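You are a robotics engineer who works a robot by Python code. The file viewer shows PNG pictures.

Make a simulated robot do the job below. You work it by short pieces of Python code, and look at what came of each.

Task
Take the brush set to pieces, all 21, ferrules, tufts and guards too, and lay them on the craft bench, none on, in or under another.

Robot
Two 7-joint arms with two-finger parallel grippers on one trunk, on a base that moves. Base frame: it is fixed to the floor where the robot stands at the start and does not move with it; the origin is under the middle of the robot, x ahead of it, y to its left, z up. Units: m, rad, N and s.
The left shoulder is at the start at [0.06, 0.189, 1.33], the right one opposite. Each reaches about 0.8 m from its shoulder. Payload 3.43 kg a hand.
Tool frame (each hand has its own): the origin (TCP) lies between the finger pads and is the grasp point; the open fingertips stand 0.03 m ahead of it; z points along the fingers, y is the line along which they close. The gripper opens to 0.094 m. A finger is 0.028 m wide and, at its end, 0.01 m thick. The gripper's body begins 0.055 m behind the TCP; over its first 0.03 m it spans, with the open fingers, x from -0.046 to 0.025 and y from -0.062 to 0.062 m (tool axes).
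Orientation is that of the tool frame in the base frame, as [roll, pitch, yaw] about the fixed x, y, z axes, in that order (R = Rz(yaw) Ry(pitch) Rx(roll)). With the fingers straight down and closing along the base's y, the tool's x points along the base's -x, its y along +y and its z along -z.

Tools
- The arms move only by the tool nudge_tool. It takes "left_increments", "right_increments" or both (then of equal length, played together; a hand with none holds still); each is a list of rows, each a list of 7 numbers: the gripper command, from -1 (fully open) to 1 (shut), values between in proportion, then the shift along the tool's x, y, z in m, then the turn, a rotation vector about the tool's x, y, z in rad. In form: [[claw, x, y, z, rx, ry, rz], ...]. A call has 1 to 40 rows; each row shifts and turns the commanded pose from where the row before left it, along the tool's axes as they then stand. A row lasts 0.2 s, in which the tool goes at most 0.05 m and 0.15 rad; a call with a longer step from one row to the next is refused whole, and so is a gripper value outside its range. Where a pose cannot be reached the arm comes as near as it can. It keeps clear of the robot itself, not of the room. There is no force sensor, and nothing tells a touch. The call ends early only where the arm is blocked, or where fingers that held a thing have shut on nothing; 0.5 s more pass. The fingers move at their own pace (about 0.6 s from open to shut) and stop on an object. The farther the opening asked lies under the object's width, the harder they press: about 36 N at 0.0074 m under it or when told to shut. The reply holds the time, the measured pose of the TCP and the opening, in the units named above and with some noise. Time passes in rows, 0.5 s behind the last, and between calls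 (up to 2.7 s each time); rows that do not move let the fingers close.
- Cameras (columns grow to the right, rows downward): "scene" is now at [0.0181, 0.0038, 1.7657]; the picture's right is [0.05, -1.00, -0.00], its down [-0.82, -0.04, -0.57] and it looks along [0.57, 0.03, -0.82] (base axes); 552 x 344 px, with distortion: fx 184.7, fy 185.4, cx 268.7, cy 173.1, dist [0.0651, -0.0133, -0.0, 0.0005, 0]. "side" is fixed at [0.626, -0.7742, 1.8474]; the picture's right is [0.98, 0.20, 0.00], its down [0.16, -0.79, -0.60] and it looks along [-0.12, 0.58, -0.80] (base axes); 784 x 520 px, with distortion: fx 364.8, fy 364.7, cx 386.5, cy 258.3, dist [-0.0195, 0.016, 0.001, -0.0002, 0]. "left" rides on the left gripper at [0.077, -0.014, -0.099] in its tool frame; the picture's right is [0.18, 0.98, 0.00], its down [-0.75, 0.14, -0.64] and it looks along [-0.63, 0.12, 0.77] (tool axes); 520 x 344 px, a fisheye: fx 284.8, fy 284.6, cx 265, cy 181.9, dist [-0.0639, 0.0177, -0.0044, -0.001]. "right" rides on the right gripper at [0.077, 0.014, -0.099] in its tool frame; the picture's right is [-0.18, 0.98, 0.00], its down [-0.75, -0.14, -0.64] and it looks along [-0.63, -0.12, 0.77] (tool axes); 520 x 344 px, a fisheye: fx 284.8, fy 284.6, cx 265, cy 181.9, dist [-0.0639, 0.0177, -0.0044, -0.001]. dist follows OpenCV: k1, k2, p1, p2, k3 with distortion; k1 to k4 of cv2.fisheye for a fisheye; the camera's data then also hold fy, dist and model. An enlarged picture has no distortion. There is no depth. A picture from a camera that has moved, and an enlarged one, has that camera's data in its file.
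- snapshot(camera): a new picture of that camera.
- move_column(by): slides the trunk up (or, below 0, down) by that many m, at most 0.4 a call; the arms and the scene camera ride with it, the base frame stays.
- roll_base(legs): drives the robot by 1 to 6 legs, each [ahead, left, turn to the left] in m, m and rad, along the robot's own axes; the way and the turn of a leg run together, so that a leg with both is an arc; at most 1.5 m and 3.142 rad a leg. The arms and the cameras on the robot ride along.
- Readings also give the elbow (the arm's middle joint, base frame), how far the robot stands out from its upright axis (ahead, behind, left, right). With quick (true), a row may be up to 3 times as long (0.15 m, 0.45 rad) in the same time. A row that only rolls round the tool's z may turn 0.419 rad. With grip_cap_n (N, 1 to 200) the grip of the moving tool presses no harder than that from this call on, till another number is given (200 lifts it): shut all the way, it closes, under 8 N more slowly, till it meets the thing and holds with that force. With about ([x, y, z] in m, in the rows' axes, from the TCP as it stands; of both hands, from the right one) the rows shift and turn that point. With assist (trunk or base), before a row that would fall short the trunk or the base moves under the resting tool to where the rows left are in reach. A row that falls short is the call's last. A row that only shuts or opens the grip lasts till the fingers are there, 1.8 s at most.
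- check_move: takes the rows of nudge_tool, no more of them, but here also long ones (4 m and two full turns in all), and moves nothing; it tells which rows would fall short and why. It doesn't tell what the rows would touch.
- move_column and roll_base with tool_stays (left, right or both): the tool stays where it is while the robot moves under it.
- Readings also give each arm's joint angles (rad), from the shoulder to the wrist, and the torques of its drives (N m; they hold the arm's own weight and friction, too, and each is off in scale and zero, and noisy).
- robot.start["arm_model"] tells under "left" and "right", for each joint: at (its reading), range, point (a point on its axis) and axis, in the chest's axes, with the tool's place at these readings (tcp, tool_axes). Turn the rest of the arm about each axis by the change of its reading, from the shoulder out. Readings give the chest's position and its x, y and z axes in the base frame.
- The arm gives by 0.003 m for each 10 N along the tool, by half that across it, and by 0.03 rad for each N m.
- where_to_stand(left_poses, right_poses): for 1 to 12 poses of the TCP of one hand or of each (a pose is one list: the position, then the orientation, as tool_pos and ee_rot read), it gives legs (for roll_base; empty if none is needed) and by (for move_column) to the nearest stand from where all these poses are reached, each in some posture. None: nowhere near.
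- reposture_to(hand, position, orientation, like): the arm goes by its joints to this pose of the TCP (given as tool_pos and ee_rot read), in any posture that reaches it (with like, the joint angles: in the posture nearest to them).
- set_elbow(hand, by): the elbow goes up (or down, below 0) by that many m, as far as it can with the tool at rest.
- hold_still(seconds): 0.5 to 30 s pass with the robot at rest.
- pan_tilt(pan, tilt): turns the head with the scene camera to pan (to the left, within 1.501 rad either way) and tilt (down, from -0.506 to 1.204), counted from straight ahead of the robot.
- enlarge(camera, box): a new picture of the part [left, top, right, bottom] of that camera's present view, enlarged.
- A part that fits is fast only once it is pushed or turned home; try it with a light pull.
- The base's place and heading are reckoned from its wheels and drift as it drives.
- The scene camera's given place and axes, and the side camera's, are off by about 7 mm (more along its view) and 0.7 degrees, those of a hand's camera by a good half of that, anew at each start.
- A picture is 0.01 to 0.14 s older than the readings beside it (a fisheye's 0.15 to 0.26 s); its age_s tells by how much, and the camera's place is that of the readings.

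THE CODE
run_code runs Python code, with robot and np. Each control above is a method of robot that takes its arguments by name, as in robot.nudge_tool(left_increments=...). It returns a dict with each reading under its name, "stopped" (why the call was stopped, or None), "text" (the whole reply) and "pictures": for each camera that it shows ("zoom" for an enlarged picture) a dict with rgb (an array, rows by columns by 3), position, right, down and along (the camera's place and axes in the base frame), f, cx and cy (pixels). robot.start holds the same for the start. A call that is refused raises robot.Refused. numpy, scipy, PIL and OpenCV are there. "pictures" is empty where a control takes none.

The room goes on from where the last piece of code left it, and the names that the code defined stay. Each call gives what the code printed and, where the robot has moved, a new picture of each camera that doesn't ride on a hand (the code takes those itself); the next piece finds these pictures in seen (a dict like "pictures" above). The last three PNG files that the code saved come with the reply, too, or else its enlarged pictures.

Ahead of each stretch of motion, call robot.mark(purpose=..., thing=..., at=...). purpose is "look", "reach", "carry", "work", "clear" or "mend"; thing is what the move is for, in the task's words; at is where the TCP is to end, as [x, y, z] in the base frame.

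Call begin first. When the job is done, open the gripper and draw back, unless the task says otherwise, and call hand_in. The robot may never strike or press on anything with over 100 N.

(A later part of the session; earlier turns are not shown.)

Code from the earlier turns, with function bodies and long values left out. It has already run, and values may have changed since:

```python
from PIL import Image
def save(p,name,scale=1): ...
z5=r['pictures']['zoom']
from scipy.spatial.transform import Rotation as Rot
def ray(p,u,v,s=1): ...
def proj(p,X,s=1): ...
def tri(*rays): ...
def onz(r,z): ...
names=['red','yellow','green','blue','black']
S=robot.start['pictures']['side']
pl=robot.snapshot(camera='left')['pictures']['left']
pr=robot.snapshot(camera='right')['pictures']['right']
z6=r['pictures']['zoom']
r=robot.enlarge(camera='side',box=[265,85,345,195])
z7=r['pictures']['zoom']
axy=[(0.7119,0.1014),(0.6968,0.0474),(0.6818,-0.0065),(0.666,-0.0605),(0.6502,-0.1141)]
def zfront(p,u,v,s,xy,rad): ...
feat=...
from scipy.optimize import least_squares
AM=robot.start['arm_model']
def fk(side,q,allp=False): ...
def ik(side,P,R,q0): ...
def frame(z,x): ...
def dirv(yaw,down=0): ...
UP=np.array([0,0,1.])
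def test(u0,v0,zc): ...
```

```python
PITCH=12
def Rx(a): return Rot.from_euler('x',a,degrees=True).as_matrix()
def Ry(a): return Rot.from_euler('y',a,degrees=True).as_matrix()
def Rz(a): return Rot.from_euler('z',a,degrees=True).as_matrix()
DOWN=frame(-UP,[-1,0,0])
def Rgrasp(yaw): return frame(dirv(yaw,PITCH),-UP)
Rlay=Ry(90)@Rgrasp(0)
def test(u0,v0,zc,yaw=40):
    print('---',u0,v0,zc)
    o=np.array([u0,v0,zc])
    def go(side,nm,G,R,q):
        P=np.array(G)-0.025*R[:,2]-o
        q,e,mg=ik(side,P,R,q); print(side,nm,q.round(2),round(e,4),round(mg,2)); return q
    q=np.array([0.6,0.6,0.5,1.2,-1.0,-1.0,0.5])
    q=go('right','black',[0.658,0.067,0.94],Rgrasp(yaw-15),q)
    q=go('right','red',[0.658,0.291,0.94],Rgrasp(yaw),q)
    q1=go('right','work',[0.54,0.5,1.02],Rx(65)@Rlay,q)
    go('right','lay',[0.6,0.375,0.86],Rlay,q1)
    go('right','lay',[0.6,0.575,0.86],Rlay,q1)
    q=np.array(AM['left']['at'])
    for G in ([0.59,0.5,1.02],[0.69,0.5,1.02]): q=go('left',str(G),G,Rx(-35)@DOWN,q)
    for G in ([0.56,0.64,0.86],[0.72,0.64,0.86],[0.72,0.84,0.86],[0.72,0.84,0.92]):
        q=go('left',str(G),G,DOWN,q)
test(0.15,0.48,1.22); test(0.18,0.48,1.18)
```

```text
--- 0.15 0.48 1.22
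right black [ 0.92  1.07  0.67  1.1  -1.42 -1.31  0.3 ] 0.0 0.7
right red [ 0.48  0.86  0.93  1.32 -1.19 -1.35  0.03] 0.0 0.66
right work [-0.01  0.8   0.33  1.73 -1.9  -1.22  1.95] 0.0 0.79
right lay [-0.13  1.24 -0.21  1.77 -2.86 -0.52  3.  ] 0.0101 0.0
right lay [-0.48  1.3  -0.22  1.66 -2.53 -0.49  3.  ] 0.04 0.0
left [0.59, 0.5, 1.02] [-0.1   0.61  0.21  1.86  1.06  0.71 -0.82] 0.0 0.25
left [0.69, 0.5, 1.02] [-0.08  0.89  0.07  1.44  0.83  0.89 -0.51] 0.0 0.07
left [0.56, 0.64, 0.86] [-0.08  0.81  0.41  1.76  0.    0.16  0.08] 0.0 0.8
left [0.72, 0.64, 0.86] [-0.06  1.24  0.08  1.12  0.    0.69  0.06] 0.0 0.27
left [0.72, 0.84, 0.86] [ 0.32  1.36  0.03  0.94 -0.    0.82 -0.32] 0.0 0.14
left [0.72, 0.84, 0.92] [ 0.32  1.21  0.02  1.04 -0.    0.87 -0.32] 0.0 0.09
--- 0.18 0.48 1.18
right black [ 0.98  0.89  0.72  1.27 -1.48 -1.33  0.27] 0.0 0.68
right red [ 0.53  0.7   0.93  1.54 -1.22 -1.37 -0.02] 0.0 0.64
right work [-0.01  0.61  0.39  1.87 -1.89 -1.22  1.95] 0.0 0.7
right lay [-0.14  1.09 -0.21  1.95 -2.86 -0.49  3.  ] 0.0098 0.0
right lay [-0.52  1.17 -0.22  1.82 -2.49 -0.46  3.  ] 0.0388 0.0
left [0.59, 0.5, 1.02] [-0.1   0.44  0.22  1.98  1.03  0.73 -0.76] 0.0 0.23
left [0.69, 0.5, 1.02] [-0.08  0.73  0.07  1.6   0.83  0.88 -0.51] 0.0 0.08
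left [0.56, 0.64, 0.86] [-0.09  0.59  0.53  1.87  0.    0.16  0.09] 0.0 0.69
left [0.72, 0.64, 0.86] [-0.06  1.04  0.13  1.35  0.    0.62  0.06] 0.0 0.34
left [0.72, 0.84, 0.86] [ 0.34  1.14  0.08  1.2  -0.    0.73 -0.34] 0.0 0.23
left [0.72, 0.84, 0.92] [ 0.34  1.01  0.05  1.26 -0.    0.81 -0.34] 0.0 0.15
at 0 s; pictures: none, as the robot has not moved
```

```python
from scipy.spatial.transform import Slerp
def ony(r,y):
    o,d=r; return o+d*(y-o[1])/d[1]
print('tip near',ony(ray(z7,722,968,2),-0.14-0.057),ony(ray(z7,835,982,2),-0.14-0.057),'far',ony(ray(z7,858,704,2),-0.14+0.047),ony(ray(z7,960,715,2),-0.14+0.047))
for uv in [(335,238),(405,312),(388,140),(425,152)]: print(uv,ony(ray(z7,*uv,2),-0.14+0.002),ony(ray(z7,*uv,2),-0.14+0.026))
def pose_of(r,s): return np.array(r[s+'_tool_pos'],float),Rot.from_euler('xyz',r[s+'_ee_rot']).as_matrix()
def gv(op): return float(np.clip(1-2*op/0.094,-1,1))
def path(start,wps,v=0.042,w=0.135,blend=1.5):
    # start=(P,R,opening); wps=[(P,R,opening[,speed])]; returns one (P,R,opening) per row, corners rounded
    K=[start]+[x[:3] for x in wps]; T=[0]
    for a,b,x in zip(K[:-1],K[1:],wps):
        vv=x[3] if len(x)>3 else v
        T.append(T[-1]+max(np.linalg.norm(b[0]-a[0])/vv,Rot.from_matrix(b[1]@a[1].T).magnitude()/w,1e-3))
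    T=np.array(T); sl=Slerp(T,Rot.from_matrix([k[1] for k in K])); Ps=np.array([k[0] for k in K]); Os=np.array([k[2] for k in K])
    n=int(np.ceil(T[-1]+blend)); out=[]
    for i in range(1,n+1):
        t=(T[-1]+blend)*i/n; ts=np.clip(np.linspace(t-blend,t,15),0,T[-1])
        out.append((np.array([np.interp(ts,T,Ps[:,j]).mean() for j in range(3)]),sl(ts).mean().as_matrix(),np.interp(ts,T,Os).mean()))
    return out
def rows_of(start,seq):
    P,R=start[:2]; rows=[]
    for p,r,o in seq:
        rows.append([gv(o)]+[float(x) for x in R.T@(p-P)]+[float(x) for x in Rot.from_matrix(R.T@r).as_rotvec()]); P,R=p,r
    return rows
CMD={s:(*pose_of(robot.start,s),0.094) for s in ('left','right')}
def hold_frame(zdir_yaw,a):  # holder frame for brush direction a (toward the tip) and nominal pointing direction
    a=np.array(a,float); n=np.array(zdir_yaw,float); n=n-a*(n@a); n/=np.linalg.norm(n)
    c,s=np.cos(np.radians(PITCH)),np.sin(np.radians(PITCH))
    return frame(n*c-a*s,-a)
def virt(u0,v0,zc):
    o=np.array([u0,v0,zc-1.33]); sh=np.array([u0+0.059,v0-0.189])
    def T(G,R,op=0.03): return (np.array(G)-0.025*R[:,2]-o,R,op)
    def yawto(G): return np.degrees(np.arctan2(G[1]-sh[1],G[0]-sh[0]))
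    W=np.array([0.65,0.45,0.975]); a=dirv(yawto(W)+90+PITCH); Rw=hold_frame(dirv(yawto(W)),a)
    res=[]
    for G,L in (([0.658,0.291,0.942],[0.6,0.37,0.862]),([0.658,0.067,0.942],[0.6,0.54,0.862])):
        Rg=Rgrasp(yawto(G))
        wp=[T(np.array(G)+[-0.03,0,0.02],Rg),T(G,Rg),T(np.array(G)+[0,0,0.06],Rg),T(W,Rw),T(L,hold_frame(-UP,dirv(180)))]
        q=np.array([0,0.6,1.0,1.2,0,-1.0,0])
        for p,r,_ in wp:
            q,e,mg=ik('right',p-[0,0,1.33],r,q); print(q.round(2),round(e,4),round(mg,2))
        print(robot.check_move(right_increments=rows_of(CMD['right'],wp))['text'])
    Rp=frame(-UP,a)
    lw=[T(W+a*0.11+[0,0,0.06],Rp),T(W+a*0.11,Rp),T(W+a*0.05,Rp)]
    print(robot.check_move(right_increments=rows_of(CMD['right'],[T(W,Rw,0.01)]*3),left_increments=rows_of(CMD['left'],lw))['text'])
virt(0.15,0.44,1.22)
```

```text
tip near [ 0.3019 -0.197   1.2738] [ 0.331  -0.197   1.2746] far [ 0.302 -0.093  1.273] [ 0.33   -0.093   1.2739]
(335, 238) [ 0.2205 -0.138   1.4221] [ 0.2052 -0.114   1.4061]
(405, 312) [ 0.2323 -0.138   1.4055] [ 0.2175 -0.114   1.3888]
(388, 140) [ 0.2404 -0.138   1.4474] [ 0.2259 -0.114   1.4323]
(425, 152) [ 0.2484 -0.138   1.4456] [ 0.2342 -0.114   1.4304]
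[-0.1   0.6   1.22  1.59  0.01 -1.63  0.  ] 0.0 0.38
[-0.09  0.7   1.17  1.47 -0.   -1.56 -0.  ] 0.0 0.45
[-0.09  0.48  1.12  1.69 -0.   -1.51  0.  ] 0.0 0.5
[-0.42  0.74  1.21  1.27 -0.   -1.65 -1.57] 0.0 0.36
[-0.33  0.73  0.61  1.57 -1.12  0.08 -1.69] 0.0 0.88
right hand would fall short: row 1, 2, 3, 4, 5 (row 1: joint 2 at its end (1 is at the shoulder); short by 0.165 m and 0.855 rad; another posture of the arm reaches the last pose; with assist the robot looks for a place from which the rows are in reach)
[ 0.44  0.63  1.15  1.52 -0.05 -1.52 -0.01] 0.0 0.49
[ 0.39  0.74  1.1   1.39 -0.   -1.45 -0.  ] 0.0 0.55
[ 0.39  0.53  1.05  1.61 -0.   -1.41 -0.  ] 0.0 0.6
[-0.42  0.74  1.21  1.27 -0.   -1.65 -1.57] 0.0 0.36
[-0.7   1.02  0.27  1.39 -0.43  0.33 -2.04] 0.0 0.63
right hand would fall short: row 1, 2, 3, 4, 5 (row 1: joint 2 at its end (1 is at the shoulder); short by 0.215 m and 0.873 rad; no clear posture reaches the last pose from here; it does with the base 0.1 m ahead and 0.0 to the left; it does with the tool turned by [0.262, 0.0, 0.052] rad about the base axes; with assist the robot looks for a place from which the rows are in reach)
right hand would fall short: row 1, 2, 3 (row 1: joint 2, 3, 6 at its end (1 is at the shoulder); short by 0.091 m and 0.716 rad; another posture of the arm reaches the last pose; with assist the robot looks for a place from which the rows are in reach)
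at 0 s; pictures: scene, side
```

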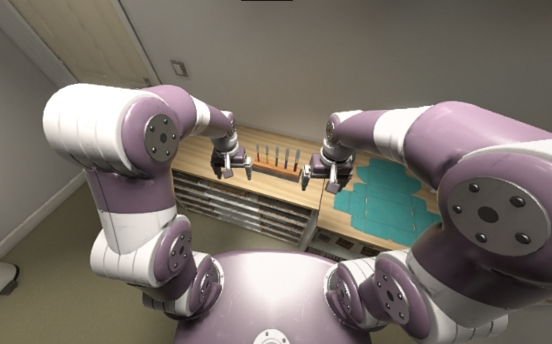

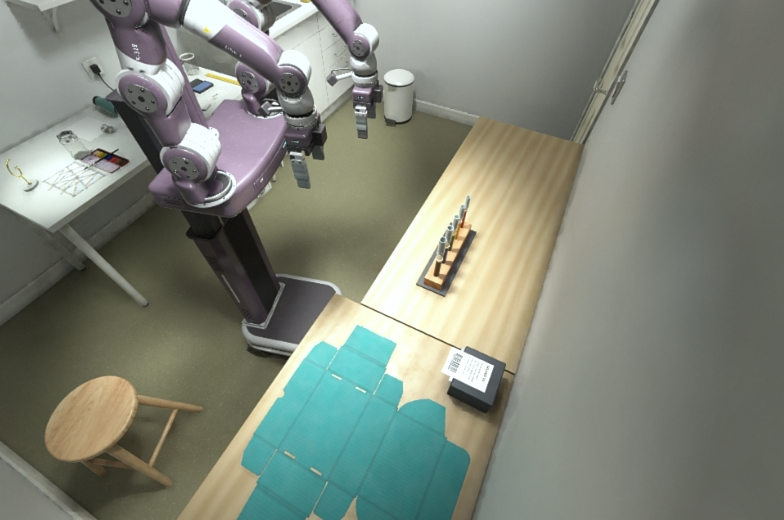

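```python
def radial(sh,yaw,r,z,down,roll=0):
    R=Rz(yaw)@Ry(down-90)@DOWN@Rz(roll)
    return np.array([sh[0],sh[1],0])+dirv(yaw)*r+UP*z,R
sh0=np.array([0.0592,-0.189])
P0=CMD['right'][0]; y0=np.degrees(np.arctan2(P0[1]-sh0[1],P0[0]-sh0[0])); print(y0)
for dy in (0,1,3,6):
  for yaw in (y0,5.1):
    wp=[(*radial(sh0,yaw,0.36,1.22,55),0.03),(*radial(sh0,yaw,0.39,1.09,20),0.03),(*radial(sh0,yaw,0.426,1.057,12),0.03)]
    wp=[(p,Rz(dy)@r,o) for p,r,o in wp]
    print(dy,yaw,robot.check_move(right_increments=rows_of(CMD['right'],wp))['text'])
print(robot.check_move(right_increments=rows_of(CMD['right'],wp)).keys())
```

```text
10.53038913826141
0 10.53038913826141 every row is in reach
0 5.1 every row is in reach
1 10.53038913826141 every row is in reach
1 5.1 every row is in reach
3 10.53038913826141 right hand would fall short: row 1, 2, 3 (row 1: joint 2 at its end (1 is at the shoulder); short by 0.007 m and 0.035 rad; another posture of the arm reaches the last pose; with assist the robot looks for a place from which the rows are in reach)
3 5.1 right hand would fall short: row 1, 2, 3 (row 1: joint 2 at its end (1 is at the shoulder); short by 0.008 m and 0.035 rad; another posture of the arm reaches the last pose; with assist the robot looks for a place from which the rows are in reach)
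6 10.53038913826141 right hand would fall short: row 1, 2, 3 (row 1: joint 2 at its end (1 is at the shoulder); short by 0.006 m and 0.035 rad; another posture of the arm reaches the last pose; with assist the robot looks for a place from which the rows are in reach)
6 5.1 right hand would fall short: row 1, 2, 3 (row 1: joint 2 at its end (1 is at the shoulder); short by 0.006 m and 0.035 rad; another posture of the arm reaches the last pose; with assist the robot looks for a place from which the rows are in reach)
dict_keys(['stopped', 'text', 'right hand would fall short', 'pictures'])
at 0 s; pictures: scene, side
```

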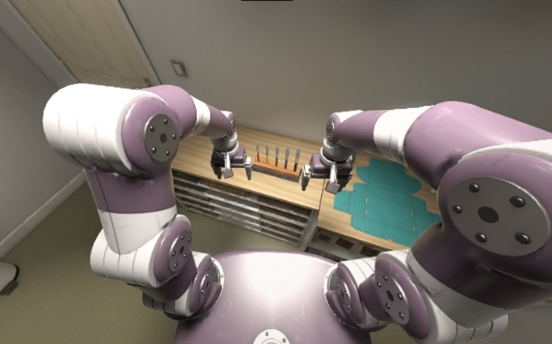

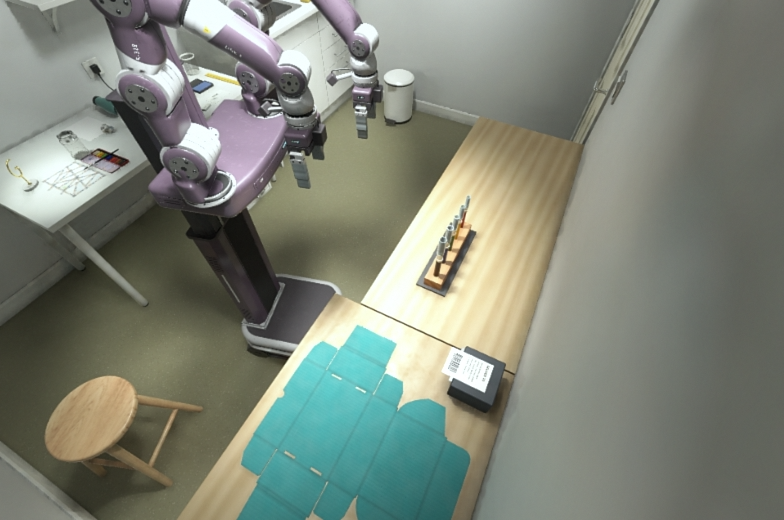

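```python
def cyl(sh,P,R):
    wr=P-0.205*R[:,2]; psi=np.degrees(np.arctan2(wr[1]-sh[1],wr[0]-sh[0]))
    p=Rz(-psi)@(P-np.array([sh[0],sh[1],0])); e=Rot.from_matrix(Rz(-psi)@R@DOWN.T).as_euler('YXZ',degrees=True)
    return np.r_[psi,p,e]
def uncyl(sh,c):
    return Rz(c[0])@c[1:4]+np.array([sh[0],sh[1],0]),Rz(c[0])@Rot.from_euler('YXZ',c[4:7],degrees=True).as_matrix()@DOWN
def dense(sh,A,B,n=6):
    a=cyl(sh,*A[:2]); b=cyl(sh,*B[:2]); out=[]
    for t in np.arange(1,n+1)/n:
        c=a+(b-a)*t
        # keep the out-of-plane lean near the end that has it
        c[5]=a[5]*max(0,1-t*4)+b[5]*max(0,1-(1-t)*4)
        out.append((*uncyl(sh,c),A[2]+(B[2]-A[2])*t)+tuple(B[3:]))
    return out
def virt(u0,v0,zc):
    o=np.array([u0,v0,zc-1.33]); sh=np.array([u0+0.059,v0-0.189])
    def T(G,R,op=0.03): return (np.array(G)-0.025*R[:,2]-o,R,op)
    def yawto(G): return np.degrees(np.arctan2(G[1]-sh[1],G[0]-sh[0]))
    W=np.array([0.66,0.45,0.975]); a=dirv(yawto(W)+90+PITCH); Rw=hold_frame(dirv(yawto(W)+PITCH),a)
    for G,L in (([0.658,0.291,0.942],[0.61,0.37,0.862]),([0.658,0.067,0.942],[0.61,0.54,0.862])):
        Rg=Rgrasp(yawto(G))
        key=[CMD['right'],(*radial(sh0,yawto(G),0.35,1.22,55),0.03),T(np.array(G)-0.03*Rg[:,2],Rg),T(G,Rg),T(np.array(G)+[0,0,0.06],Rg),T(W,Rw),T(np.array(L)+[0,0,0.03],hold_frame(-UP,dirv(0)))]
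        q=np.array([0,0.6,1.0,1.2,0,-1.0,0])
        for p,r,_ in key[2:]:
            q,e,mg=ik('right',p-[0,0,1.33],r,q); print(q.round(2),round(e,4),round(mg,2))
        wp=[]
        for A,B,n in zip(key[:-1],key[1:],[8,6,1,1,4,12]): wp+=dense(sh0,A,B,n)
        print(robot.check_move(right_increments=rows_of(CMD['right'],wp))['text'])
    Rp=frame(-UP,a)
    rw=wp[:20]+[(*wp[19][:2],0.01)]*5
    lw=[CMD['left']]*20+[T(W+a*0.11+[0,0,0.06],Rp),T(W+a*0.11,Rp),T(W+a*0.05,Rp),T(W+a*0.10,Rp),T([0.70,0.78,0.88],DOWN)]
    print(robot.check_move(right_increments=rows_of(CMD['right'],rw),left_increments=rows_of(CMD['left'],lw))['text'])
virt(0.15,0.44,1.22)
```

```text
[-0.09  0.65  1.23  1.54 -0.   -1.64 -0.  ] 0.0 0.37
[-0.09  0.7   1.17  1.47 -0.   -1.56 -0.  ] 0.0 0.45
[-0.09  0.48  1.12  1.69 -0.   -1.51  0.  ] 0.0 0.5
[-0.42  0.75  1.2   1.25 -0.   -1.62 -1.57] 0.0 0.38
[-0.26  1.04  0.13  1.44  0.08  0.74  0.19] 0.0 0.22
right hand would fall short: row 30, 31, 32 (row 30: the arm can't take that pose from this posture; short by 0.008 m and 0.244 rad; another posture of the arm reaches the last pose; with assist the robot looks for a place from which the rows are in reach)
[ 0.39  0.68  1.16  1.47 -0.   -1.53 -0.  ] 0.0 0.47
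[ 0.39  0.74  1.1   1.39 -0.   -1.45 -0.  ] 0.0 0.55
[ 0.39  0.53  1.05  1.61 -0.   -1.41 -0.  ] 0.0 0.6
[-0.42  0.75  1.2   1.25 -0.   -1.62 -1.57] 0.0 0.38
[-0.57  1.37 -0.21  1.19  0.14  0.96  0.48] 0.0016 0.0
right hand would fall short: row 29, 30, 31, 32 (row 29: joint 5 at its end (1 is at the shoulder); short by 0.003 m and 0.052 rad; the last pose is in reach with the trunk moved by 0.05 m; with assist the robot looks for a place from which the rows are in reach)
every row is in reach
at 0 s; pictures: scene, side
```

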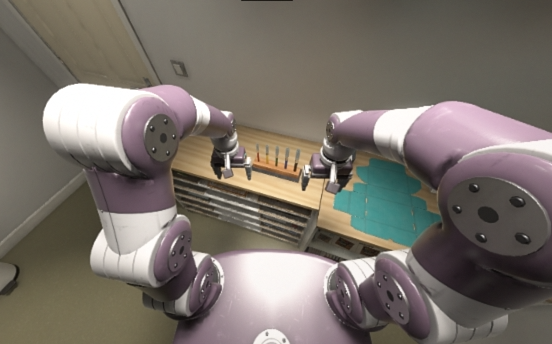

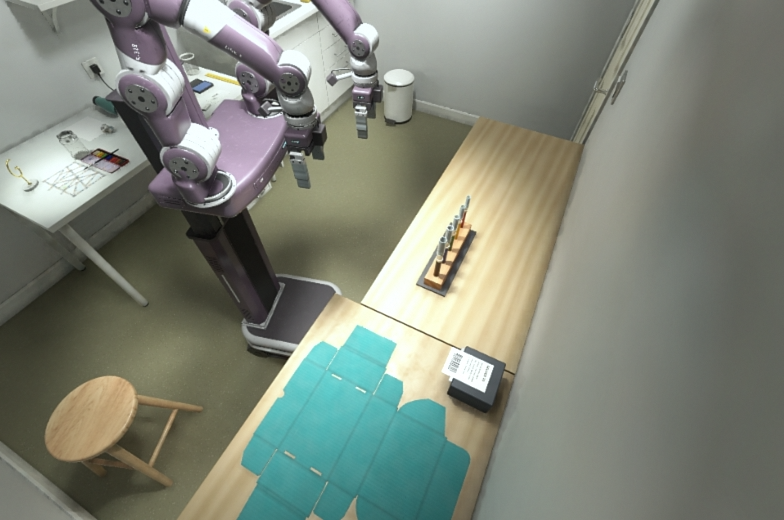

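```python
def dense(sh,A,B,n=6,k=12):
    a=cyl(sh,*A[:2]); b=cyl(sh,*B[:2]); out=[]
    for t in np.arange(1,n+1)/n:
        c=a+(b-a)*t
        c[5]=a[5]*max(0,1-t*k)+b[5]*max(0,1-(1-t)*k)
        out.append((*uncyl(sh,c),A[2]+(B[2]-A[2])*t)+tuple(B[3:]))
    return out
def virt(u0,v0,zc,radial_lay):
    print('--',u0,v0,zc,radial_lay)
    o=np.array([u0,v0,zc-1.33]); sh=np.array([u0+0.059,v0-0.189])
    def T(G,R,op=0.03): return (np.array(G)-0.025*R[:,2]-o,R,op)
    def yawto(G): return np.degrees(np.arctan2(G[1]-sh[1],G[0]-sh[0]))
    W=np.array([0.66,0.47,0.975]); a=dirv(yawto(W)+90+PITCH); Rw=hold_frame(dirv(yawto(W)+PITCH),a)
    for G,L in (([0.658,0.291,0.942],[0.60,0.37,0.862]),([0.658,0.179,0.942],[0.60,0.455,0.862]),([0.658,0.067,0.942],[0.60,0.54,0.862])):
        Rg=Rgrasp(yawto(G)); Rl=hold_frame(-UP,dirv(yawto(L))); Rl2=Rl if radial_lay else hold_frame(-UP,dirv(0))
        key=[CMD['right'],(*radial(sh0,yawto(G),0.35,1.22,55),0.03),T(np.array(G)-0.03*Rg[:,2],Rg),T(G,Rg),T(np.array(G)+[0,0,0.06],Rg),T(W,Rw),T(np.array(L)+[0,0,0.05],Rl),T(np.array(L)+[0,0,0.025],Rl2),T(L,Rl2)]
        wp=[]
        for A,B,n in zip(key[:-1],key[1:],[8,6,1,1,4,12,1,1]): wp+=dense(sh0,A,B,n)
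        print(robot.check_move(right_increments=rows_of(CMD['right'],wp))['text'][:170])
for args in [(0.16,0.47,1.22),(0.16,0.47,1.26)]:
    for rl in (True,False): virt(*args,rl)
```

```text
-- 0.16 0.47 1.22 True
every row is in reach
every row is in reach
right hand would fall short: row 31, 32, 33, 34 (row 31: the arm would meet the other arm; short by 0.003 m and 0.052 rad; no clear posture reaches the last pose from her
-- 0.16 0.47 1.22 False
every row is in reach
every row is in reach
right hand would fall short: row 31, 32, 33 (row 31: the arm would meet the other arm; short by 0.003 m and 0.052 rad; another posture of the arm reaches the last pose; w
-- 0.16 0.47 1.26 True
every row is in reach
every row is in reach
right hand would fall short: row 31, 32, 33, 34 (row 31: the arm would meet the other arm; short by 0.003 m and 0.07 rad; the last pose is in reach with the trunk moved b
-- 0.16 0.47 1.26 False
every row is in reach
every row is in reach
right hand would fall short: row 31, 32, 33 (row 31: the arm would meet the other arm; short by 0.003 m and 0.07 rad; another posture of the arm reaches the last pose; wi
at 0 s; pictures: scene, side
```

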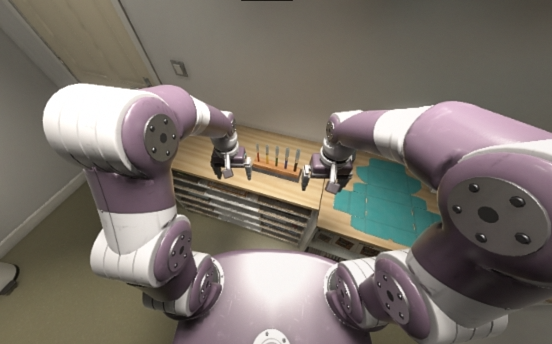

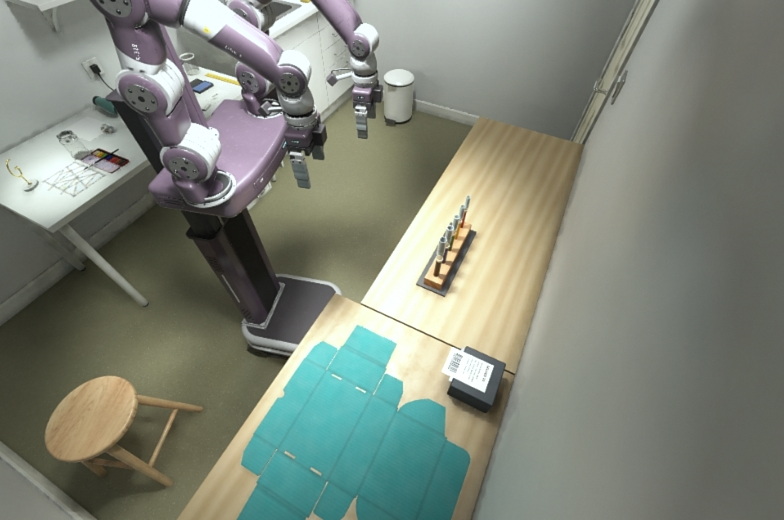

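```python
th=-0.276; U=np.array([np.cos(th),np.sin(th),0]); V=np.array([-np.sin(th),np.cos(th),0])
D=0.16*U+0.46*V
leg=Rz(np.degrees(-th/2))@D/np.sinc(th/2/np.pi); print(D,leg)
end=D+0.3228*U-0.14*V+UP*(1.3055-0.09)
robot.mark(purpose='reach',thing='brush set',at=[float(x) for x in end])
r=robot.roll_base(legs=[[float(leg[0]),float(leg[1]),th]]); print(r['stopped'],r['robot x, y, heading'])
r=robot.move_column(by=-0.09); print(r['text']); last=r
```

```text
[0.2793 0.399  0.    ] [0.2225 0.435  0.    ]
None [0.2914, 0.4067, -0.263]
time: 5.1
left_tool_pos: [0.701, 0.446, 1.1651]
left_ee_rot: [3.141, -0.001, 2.875]
left_opening: 0.094
left_joint angles: [-0.133, 0.175, 0.164, 2.014, 0.0, 0.791, 0.133]
left_joint torques: [-0.31, -7.99, -7.4, -4.2, 0.03, -0.03, -0.02]
left_elbow: [0.5002, 0.5323, 1.5382]
right_tool_pos: [0.5628, 0.1897, 1.2172]
right_ee_rot: [3.141, -0.002, 2.875]
right_opening: 0.094
right_joint angles: [-0.19, -0.065, 0.094, 2.185, 0.0, 0.929, 0.19]
right_joint torques: [-0.09, -5.36, -5.77, -4.11, -0.01, 0.04, 0.04]
right_elbow: [0.3252, 0.2061, 1.5563]
trunk travel left (down, up): [-0.812, 0.178]
robot x, y, heading: [0.2914, 0.4067, -0.263]
stands out: [0.434, 0.257, 0.263, 0.266]
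chest position: [0.2891, 0.4091, 1.2403]
chest axes: [[0.9651, -0.2619, -0.0007], [0.2619, 0.9651, 0.0], [0.0006, -0.0002, 1.0]]
head pan, tilt: [0.049, 0.962]
at 5 s; pictures: scene, side
```

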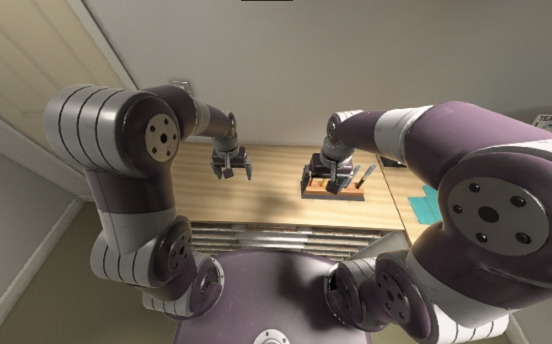

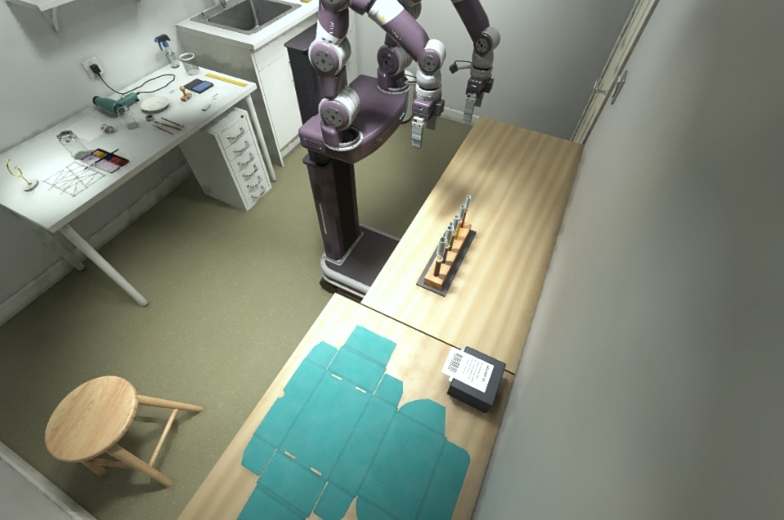

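```python
from PIL import ImageDraw
def zoom(cam,pts,half=None,pad=10,base=None):
    b=base or robot.snapshot(camera=cam)['pictures'][cam]
    uv=proj(b,pts); H,W=b['rgb'].shape[:2]
    lo=uv.min(0)-pad; hi=uv.max(0)+pad
    if half: c=(lo+hi)/2; lo=c-[half,half*0.66]; hi=c+[half,half*0.66]
    box=[int(max(0,lo[0])),int(max(0,lo[1])),int(min(W,hi[0])),int(min(H,hi[1]))]
    return robot.enlarge(camera=cam,box=box)['pictures']['zoom']
def draw(p,name,s=2,pts=None,lines=None):
    im=Image.fromarray(p['rgb']); im=im.resize((int(im.width*s),int(im.height*s)),Image.LANCZOS); d=ImageDraw.Draw(im)
    if pts is not None:
        for u,v in proj(p,pts,s): d.line([u-5,v,u+5,v],fill=(255,0,255)); d.line([u,v-5,u,v+5],fill=(255,0,255))
    for a,b in (lines or []):
        d.line([tuple(x) for x in proj(p,np.linspace(a,b,12),s)],fill=(0,255,255))
    if name: im.save(name)
    return im
def tips(P,R,op): return np.array([P+R@[x,y*op/2,0.03] for y in(-1,1) for x in(-0.014,0.014)])
r=robot.snapshot(camera='right'); print(r.keys()); print(r['text'])
pr=r['pictures']['right']
holes=np.array([[*xy,0.896] for xy in axy])
tR=tips(*pose_of(last,'right'),0.094); tL=tips(*pose_of(last,'left'),0.094)
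zr1=zoom('right',np.vstack([tR,holes]),pad=25); draw(zr1,'a.png',3,np.vstack([tR,holes]))
zl1=zoom('left',tL,pad=25); draw(zl1,'b.png',3,np.vstack([tL,holes]))
zc1=zoom('scene',np.vstack([holes,holes+[0,0,0.17],holes-[0.05,0,0.05]]),pad=8); draw(zc1,'c.png',2.5,np.vstack([tR,holes]))
print({k:(v if k!='rgb' else v.shape) for k,v in zr1.items()})
```

```text
dict_keys(['stopped', 'text', 'taken', 'pictures'])
taken
{'position': array([0.493 , 0.224 , 1.3153]), 'right': array([0.4347, 0.9006, 0.0009]), 'down': array([ 0.692 , -0.3347,  0.6396]), 'along': array([ 0.5763, -0.2774, -0.7687]), 'f': 488.7, 'cx': 304.4, 'cy': 351.3, 'age_s': 0.248, 'rgb': (520, 520, 3)}
at 5 s; pictures: a.png, b.png, c.png
```

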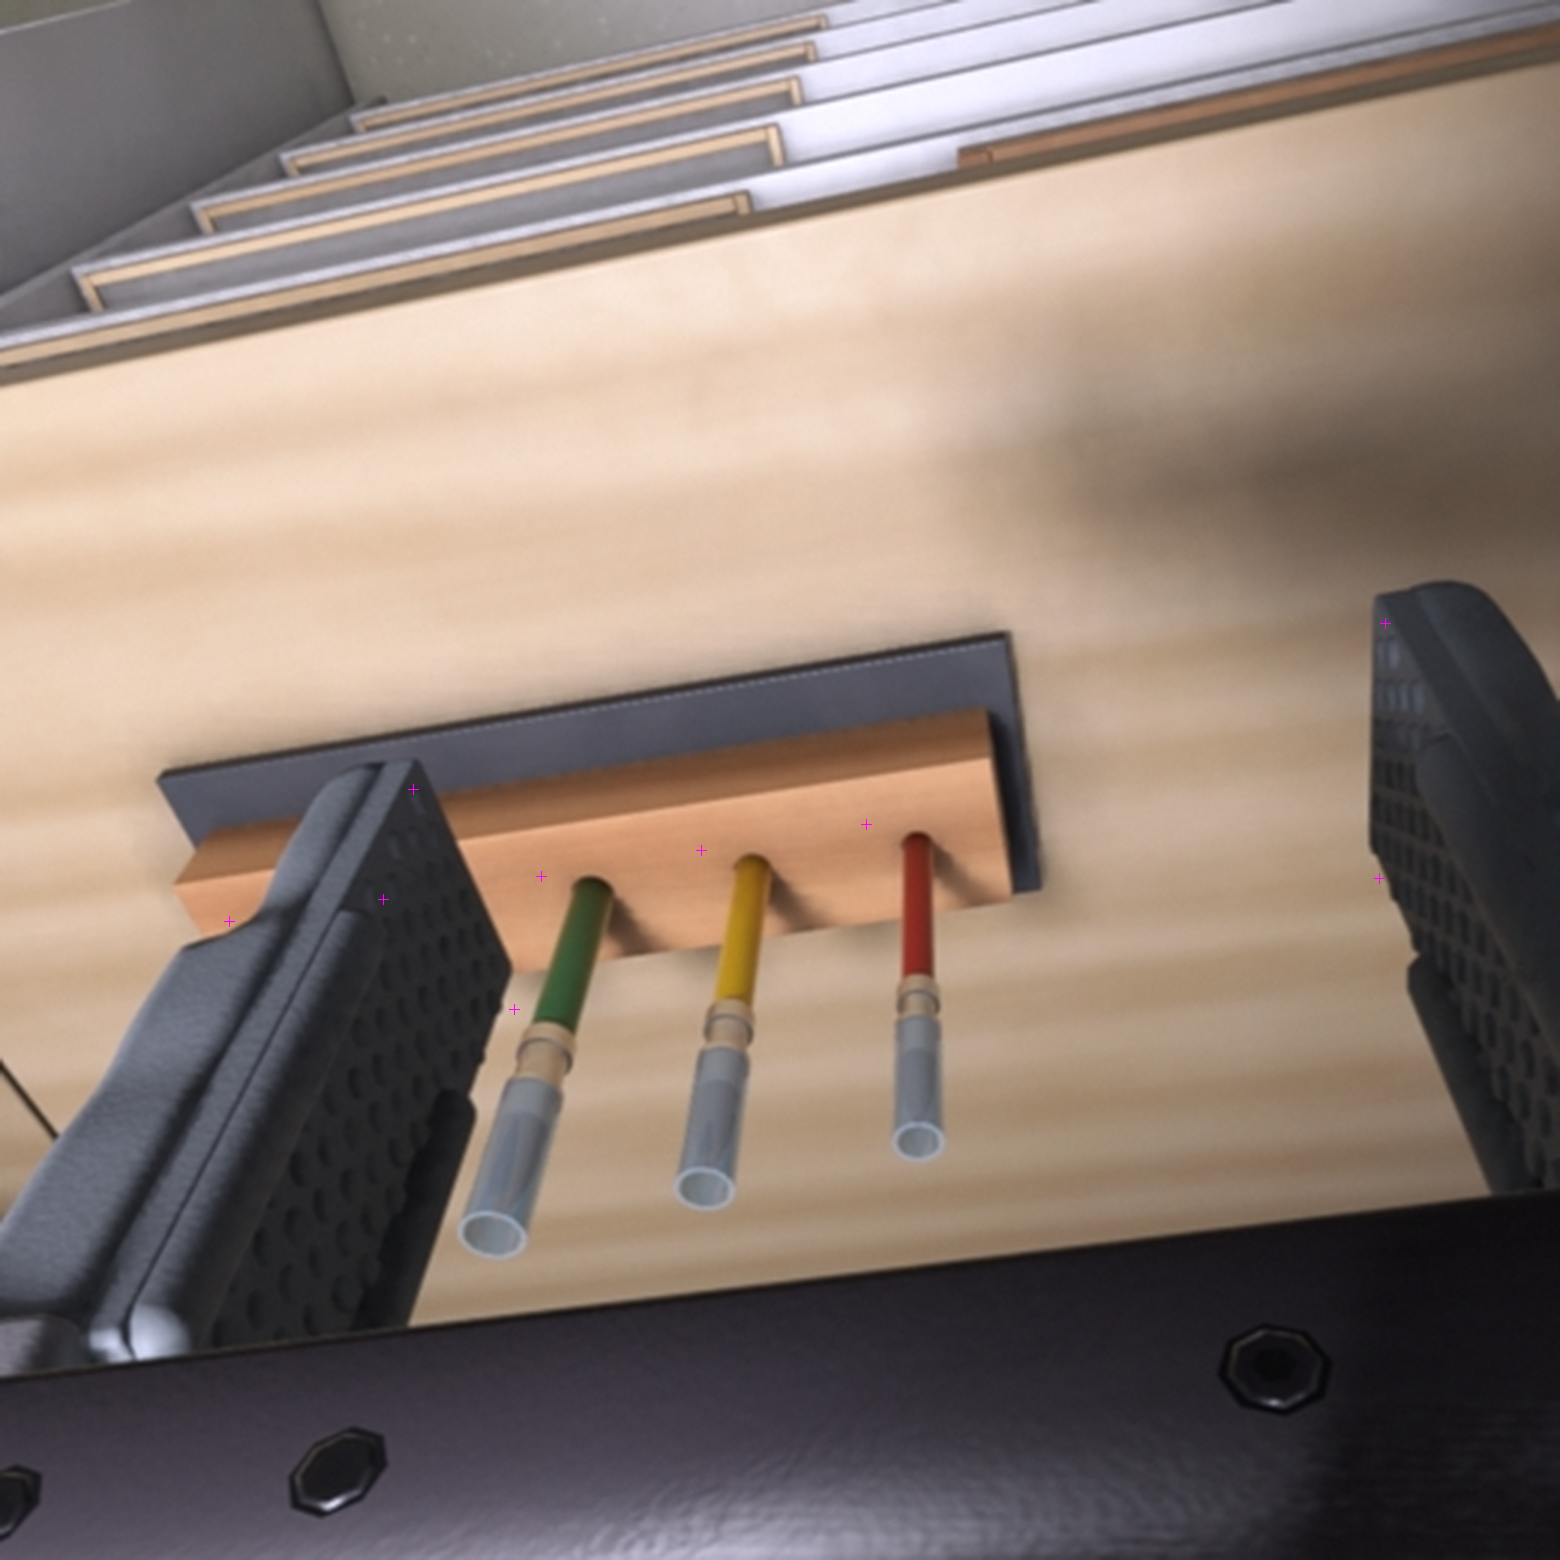

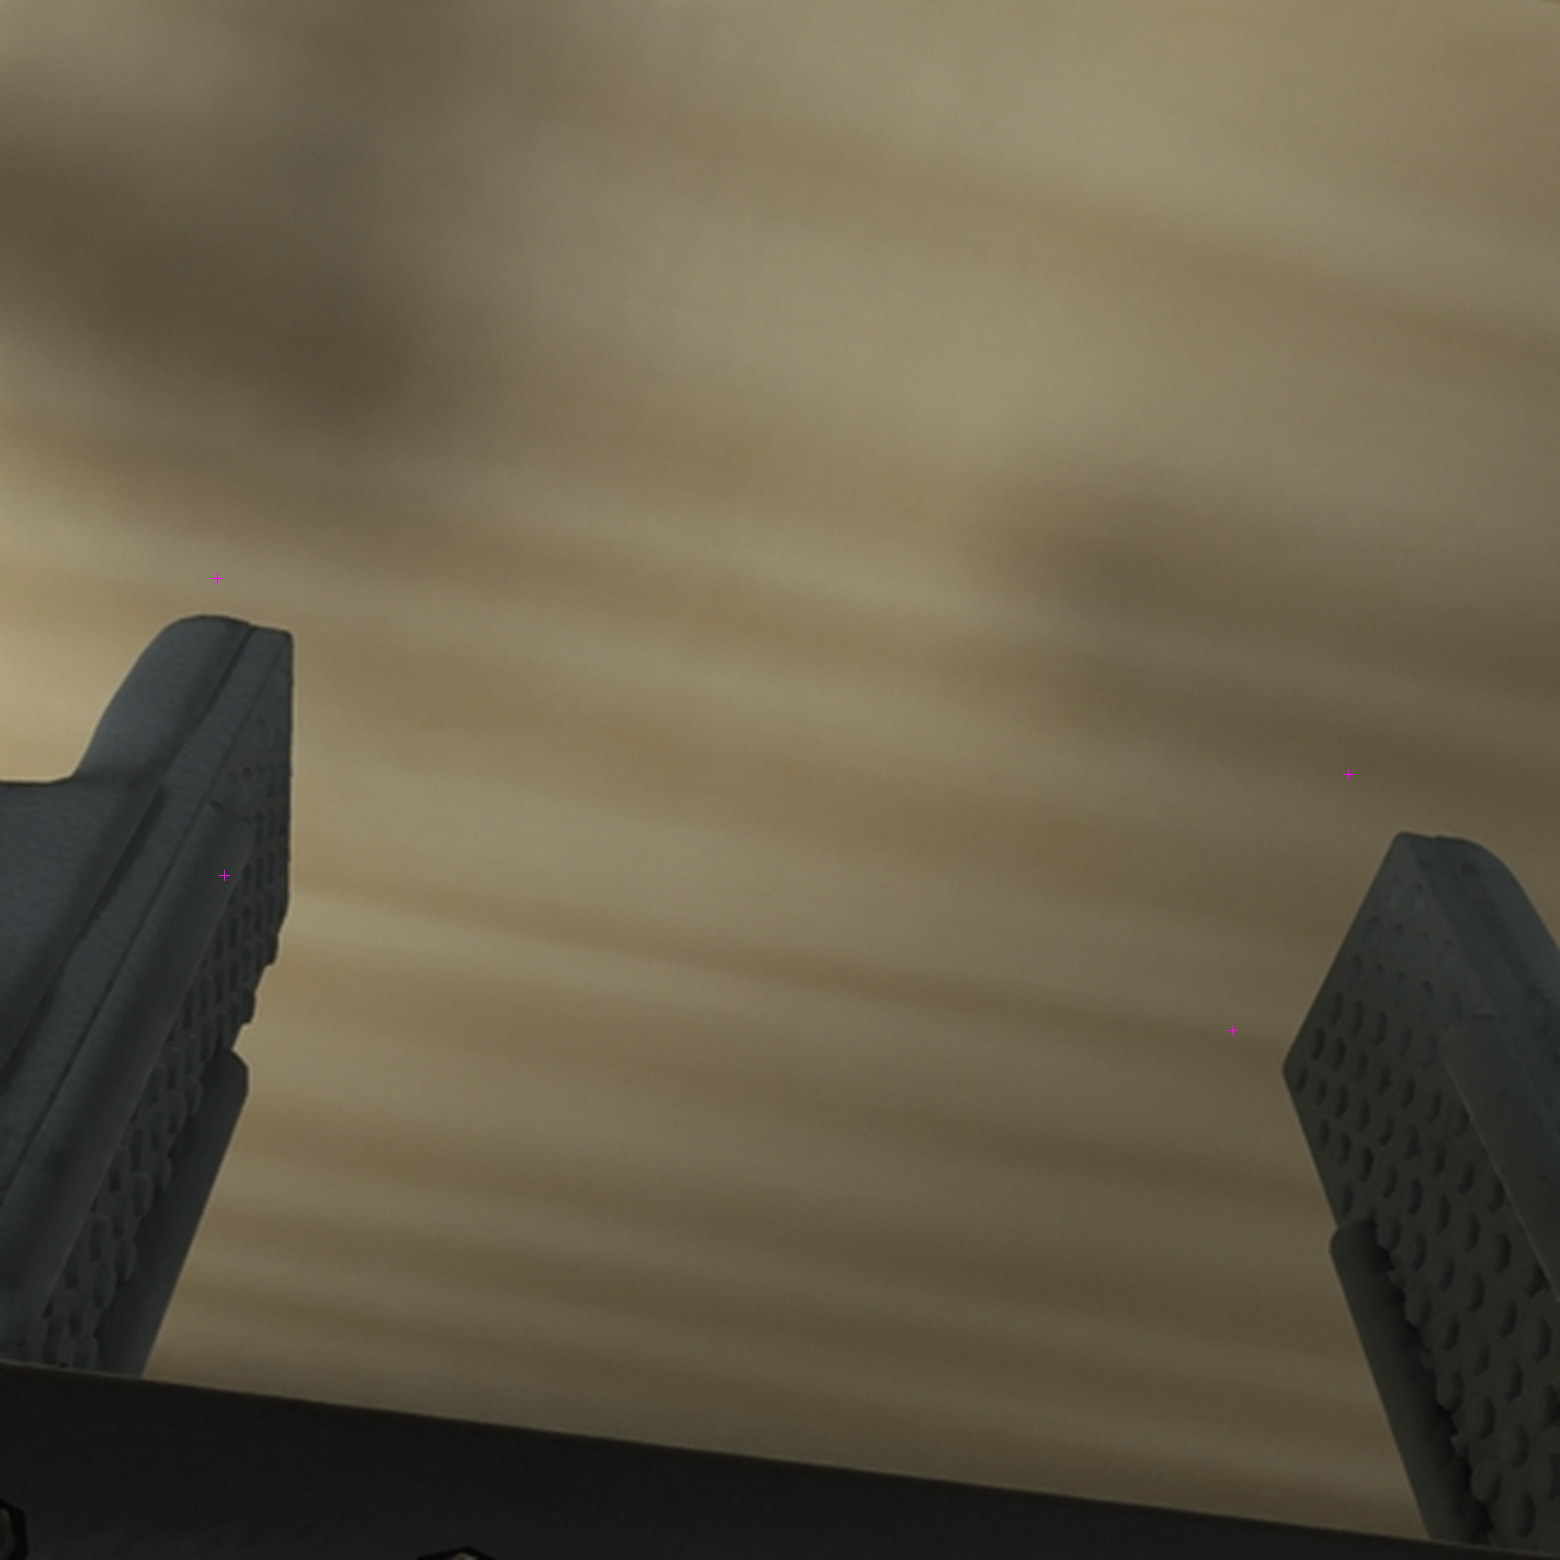

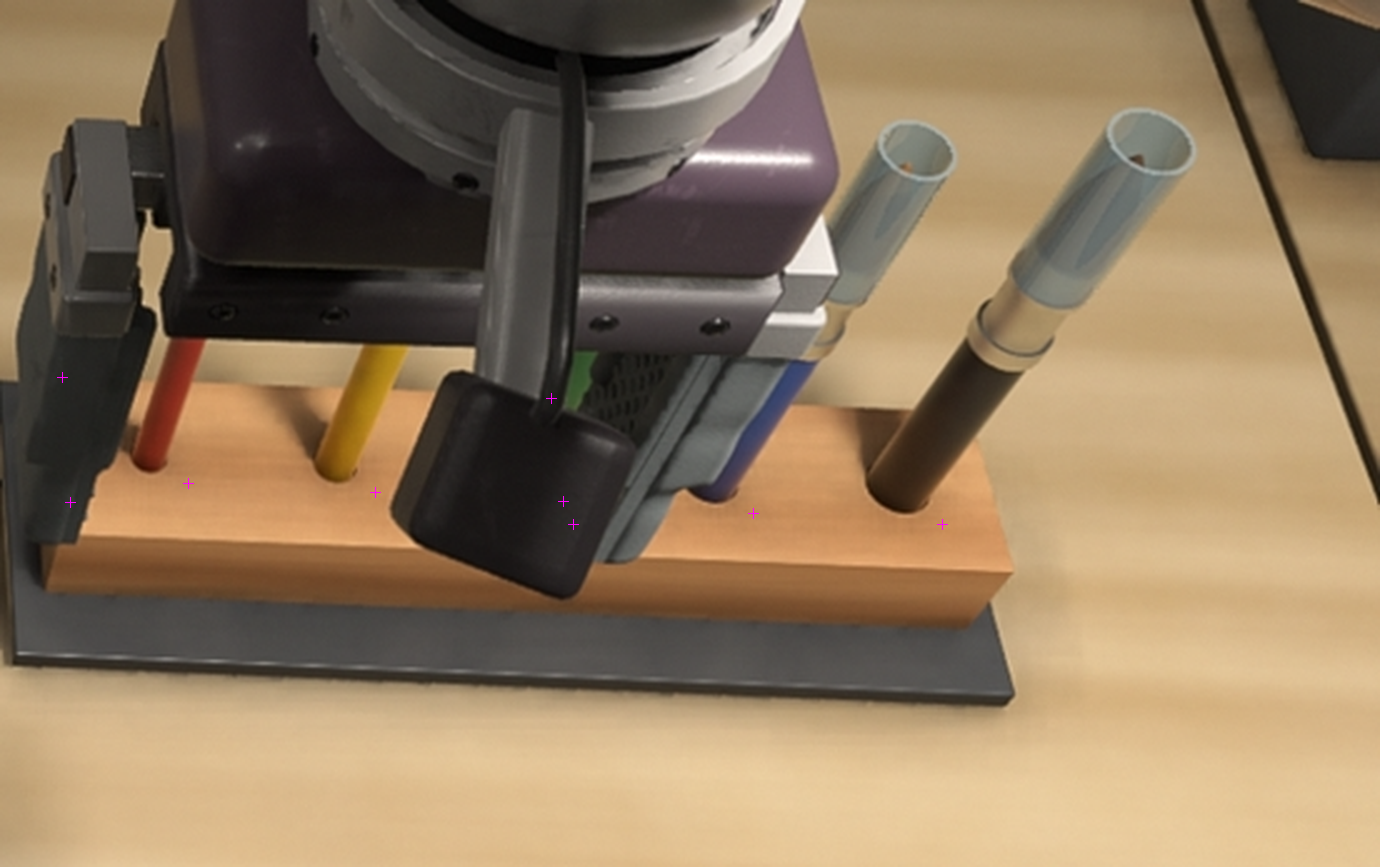

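```python
for i in range(3):
    p=robot.snapshot(camera='right')['pictures']['right']; print(p['position'],p['along'])
def camR(p): 
    M=np.stack([p['right'],p['down'],p['along']],1); u,_,vt=np.linalg.svd(M); return u@vt
NOM={}
for s,z in (('right',zr1),('left',zl1)):
    P,R=pose_of(last,s); NOM[s]=(R.T@(z['position']-P),R.T@camR(z)); print(s,NOM[s])
P,R=pose_of(robot.start,'left'); print(R.T@(pl['position']-P),R.T@camR(pl))
def withpose(p,t,Rc):
    q=dict(p); q['position']=t; q['right'],q['down'],q['along']=Rc.T; return q
FOBS={'right':[(zr1,3,0.094,[(512,970),(416,760),(1370,845),(1376,596)])],'left':[(zl1,3,0.094,[(289,912),(292,633),(1283,1070),(1400,832)])]}
CAL={}
def intool(s,p,c=None):
    c=CAL[s] if c is None else c
    return withpose(p,NOM[s][0]+c[:3],Rot.from_rotvec(c[3:6]).as_matrix()@NOM[s][1])
def fres(s,c):
    out=[]
    for p,sc,op,uv in FOBS[s]:
        X=np.array([[x,y*op/2,0.0295] for y in(-1,1) for x in(-c[6],c[6])])
        out.append(((proj(intool(s,p,c),X,sc)-uv)/3).ravel())
    return np.r_[np.concatenate(out),c[:3]/0.004,c[3:6]/0.006,(c[6]-0.0135)/0.001]
for s in ('right','left'):
    sol=least_squares(lambda c:fres(s,c),np.r_[np.zeros(6),0.0135],x_scale=0.003); CAL[s]=sol.x; print(s,sol.x,sol.fun[:8]*3)
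def toolpose(s,p):
    R=camR(p)@NOM[s][1].T; return p['position']-R@NOM[s][0],R
def inworld(s,p,c=None):
    P,R=toolpose(s,p); q=intool(s,p,c); return withpose(p,P+R@q['position'],R@camR(q))
w=inworld('right',zr1)
for uv,z in [((917,843),0.896),((752,868),0.896),((593,893),0.896),((918,1141),1.039),((705,1188),1.0468),((493,1235),1.0542)]: print(onz(ray(w,*uv,3),z))
```

```text
[0.493  0.224  1.3153] [ 0.5763 -0.2774 -0.7687]
[0.493  0.224  1.3153] [ 0.5763 -0.2774 -0.7687]
[0.493  0.224  1.3153] [ 0.5763 -0.2774 -0.7687]
right (array([ 0.0766,  0.0148, -0.0979]), array([[-0.1821, -0.7545, -0.6306],
       [ 0.9833, -0.1402, -0.1162],
       [-0.0007, -0.6412,  0.7674]]))
left (array([ 0.0771, -0.0137, -0.0987]), array([[ 0.1844, -0.7532, -0.6314],
       [ 0.9828,  0.1424,  0.1173],
       [ 0.0016, -0.6422,  0.7665]]))
[ 0.0768 -0.0157 -0.0994] [[ 0.1837 -0.753  -0.6319]
 [ 0.983   0.141   0.1177]
 [ 0.0004 -0.6427  0.7661]]
right [-0.0016  0.0002 -0.0038  0.0025 -0.0016 -0.0029  0.0135] [-0.4309  2.2472  0.3049 -0.9175  0.5251 -1.7229 -0.3644  0.7059]
left [ 0.0028 -0.0056  0.0004  0.0049  0.001  -0.0048  0.0135] [-0.2084  0.0754 -0.3016  1.2379 -0.1631 -0.2919  0.4317 -1.3021]
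[0.73   0.1115 0.896 ]
[0.7148 0.0566 0.896 ]
[0.7    0.0022 0.896 ]
[0.7324 0.1106 1.039 ]
[0.717  0.0561 1.0468]
[0.702  0.0015 1.0542]
at 5 s; pictures: none, as the robot has not moved
```

```python
def nomR(sg):
    al=np.array([-0.631,-sg*0.1175,0.7668]); al/=np.linalg.norm(al); rt=np.array([-sg*0.1175,0.631,0]); rt/=np.linalg.norm(rt)
    return np.stack([rt,np.cross(al,rt),al],1)
NOM={'right':(np.array([0.077,0.0143,-0.099]),nomR(1)),'left':(np.array([0.077,-0.0143,-0.099]),nomR(-1))}
for s in ('right','left'):
    sol=least_squares(lambda c:fres(s,c),np.r_[np.zeros(6),0.0135],x_scale=0.003); CAL[s]=sol.x; print(s,sol.x)
def now(s): return toolpose(s,robot.snapshot(camera=s)['pictures'][s])
CMD={s:(*now(s),0.094) for s in ('left','right')}
ch=np.array(last['chest position']); cax=np.array(last['chest axes'])
SH=(ch+cax[0]*0.0588-cax[1]*0.1888)[:2]
LOG=[]
def run(left=None,right=None,cap=None,check=True,quiet=False):
    global last
    seq={s:q for s,q in (('left',left),('right',right)) if q}
    n=max(len(q) for q in seq.values()); kw={}
    for s,q in seq.items(): kw[s+'_increments']=rows_of(CMD[s],q+[q[-1]]*(n-len(q)))
    if check:
        t=robot.check_move(**kw)['text']
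        if 'every row' not in t: raise RuntimeError(t)
    if cap: kw['grip_cap_n']=cap
    last=robot.nudge_tool(**kw)
    for s,q in seq.items():
        CMD[s]=q[-1]; P,R=now(s); LOG.append((s,pose_of(last,s),(P,R),CMD[s]))
        if not quiet: print(s,n,'rows t',last['time'],'pos',P,'err mm',((P-CMD[s][0])*1000).round(1),'deg',np.degrees(Rot.from_matrix(R@CMD[s][1].T).as_rotvec()).round(2),'open',last[s+'_opening'],'q',last[s+'_joint angles'],'tq',last[s+'_joint torques'])
    if last['stopped']: raise RuntimeError(last['text'])
    return last
def mark(purpose,thing,P): robot.mark(purpose=purpose,thing=thing,at=[round(float(x),4) for x in P])
def yawto(G): return np.degrees(np.arctan2(G[1]-SH[1],G[0]-SH[0]))
def at(G,R,op,depth=0.005,*v): return (np.array(G,float)-(0.03-depth)*R[:,2],R,op)+tuple(v)
G=np.array([0.731,0.111,0.942]); Rg=Rgrasp(yawto(G))
mid=(*radial(SH,yawto(G),0.35,1.13,55),0.06)
pre=at(G-0.035*Rg[:,2]+UP*0.012,Rg,0.03)
seq=path(CMD['right'],dense(SH,CMD['right'],mid,6,k=3)+dense(SH,mid,pre,6))
print(cyl(SH,*CMD['right'][:2]),cyl(SH,*pre[:2]))
mark('reach','red brush handle',pre[0]); run(right=seq); print(last['pictures'].keys(),last['chest position'])
```

```text
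right [-0.002   0.0008 -0.0027  0.0024 -0.0015 -0.0034  0.0135]
left [ 0.0028 -0.0051  0.0007  0.0056  0.001  -0.0062  0.0135]
[ -4.6446   0.2678   0.0004   1.2161   0.1385   0.1096 -10.5734] [-13.0193   0.3874  -0.       0.9665 -78.       0.       0.    ]
right 12 rows t 9.0 pos [0.6736 0.1252 0.9687] err mm [-0.3  1.   2.2] deg [ 0.1  -0.11 -0.09] open 0.029 q [-0.047, 0.576, 1.384, 1.443, 0.01, -1.627, 0.003] tq [-0.41, -10.33, -5.14, -0.18, 0.04, -1.12, 0.08]
dict_keys([]) [0.2889, 0.4074, 1.2393]
at 9 s; pictures: scene, side
```

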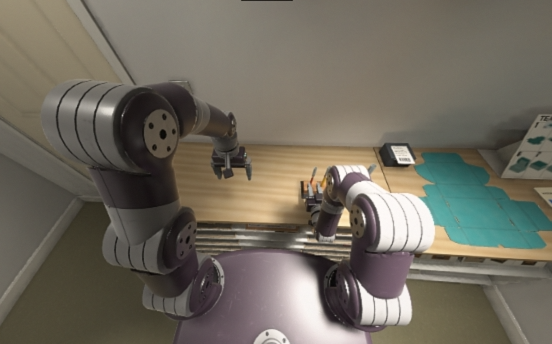

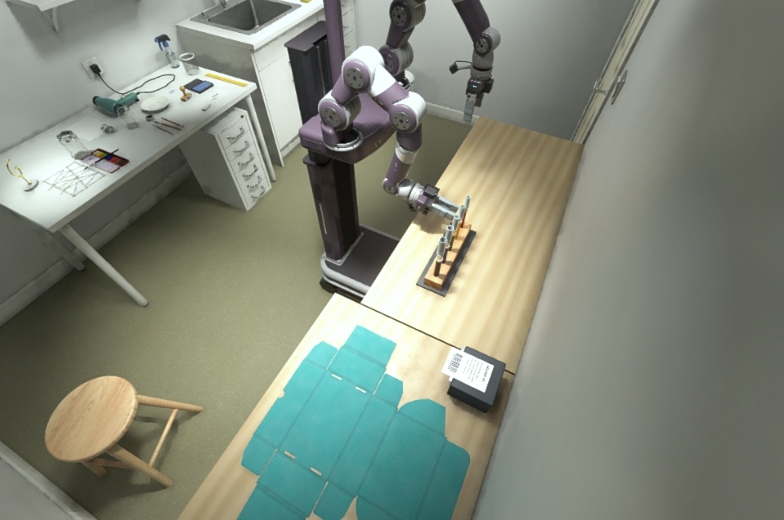

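```python
zr2=robot.enlarge(camera='right',box=[60,0,400,250])['pictures']['zoom']
h2=np.array([[0.731,0.111,0.896]])+np.outer(range(5),[-0.0151,-0.0546,0])
w2=inworld('right',zr2); print(zr2['rgb'].shape,zr2['f'])
draw(w2,'a.png',3,np.vstack([h2,h2+UP*0.08,tips(*now('right'),0.029)]))
zs2=robot.enlarge(camera='side',box=[400,170,490,250])['pictures']['zoom']; draw(zs2,'b.png',2,tips(*now('right'),0.029))
```

```text
(520, 520, 3) 280.3
at 9 s; pictures: a.png, b.png
```

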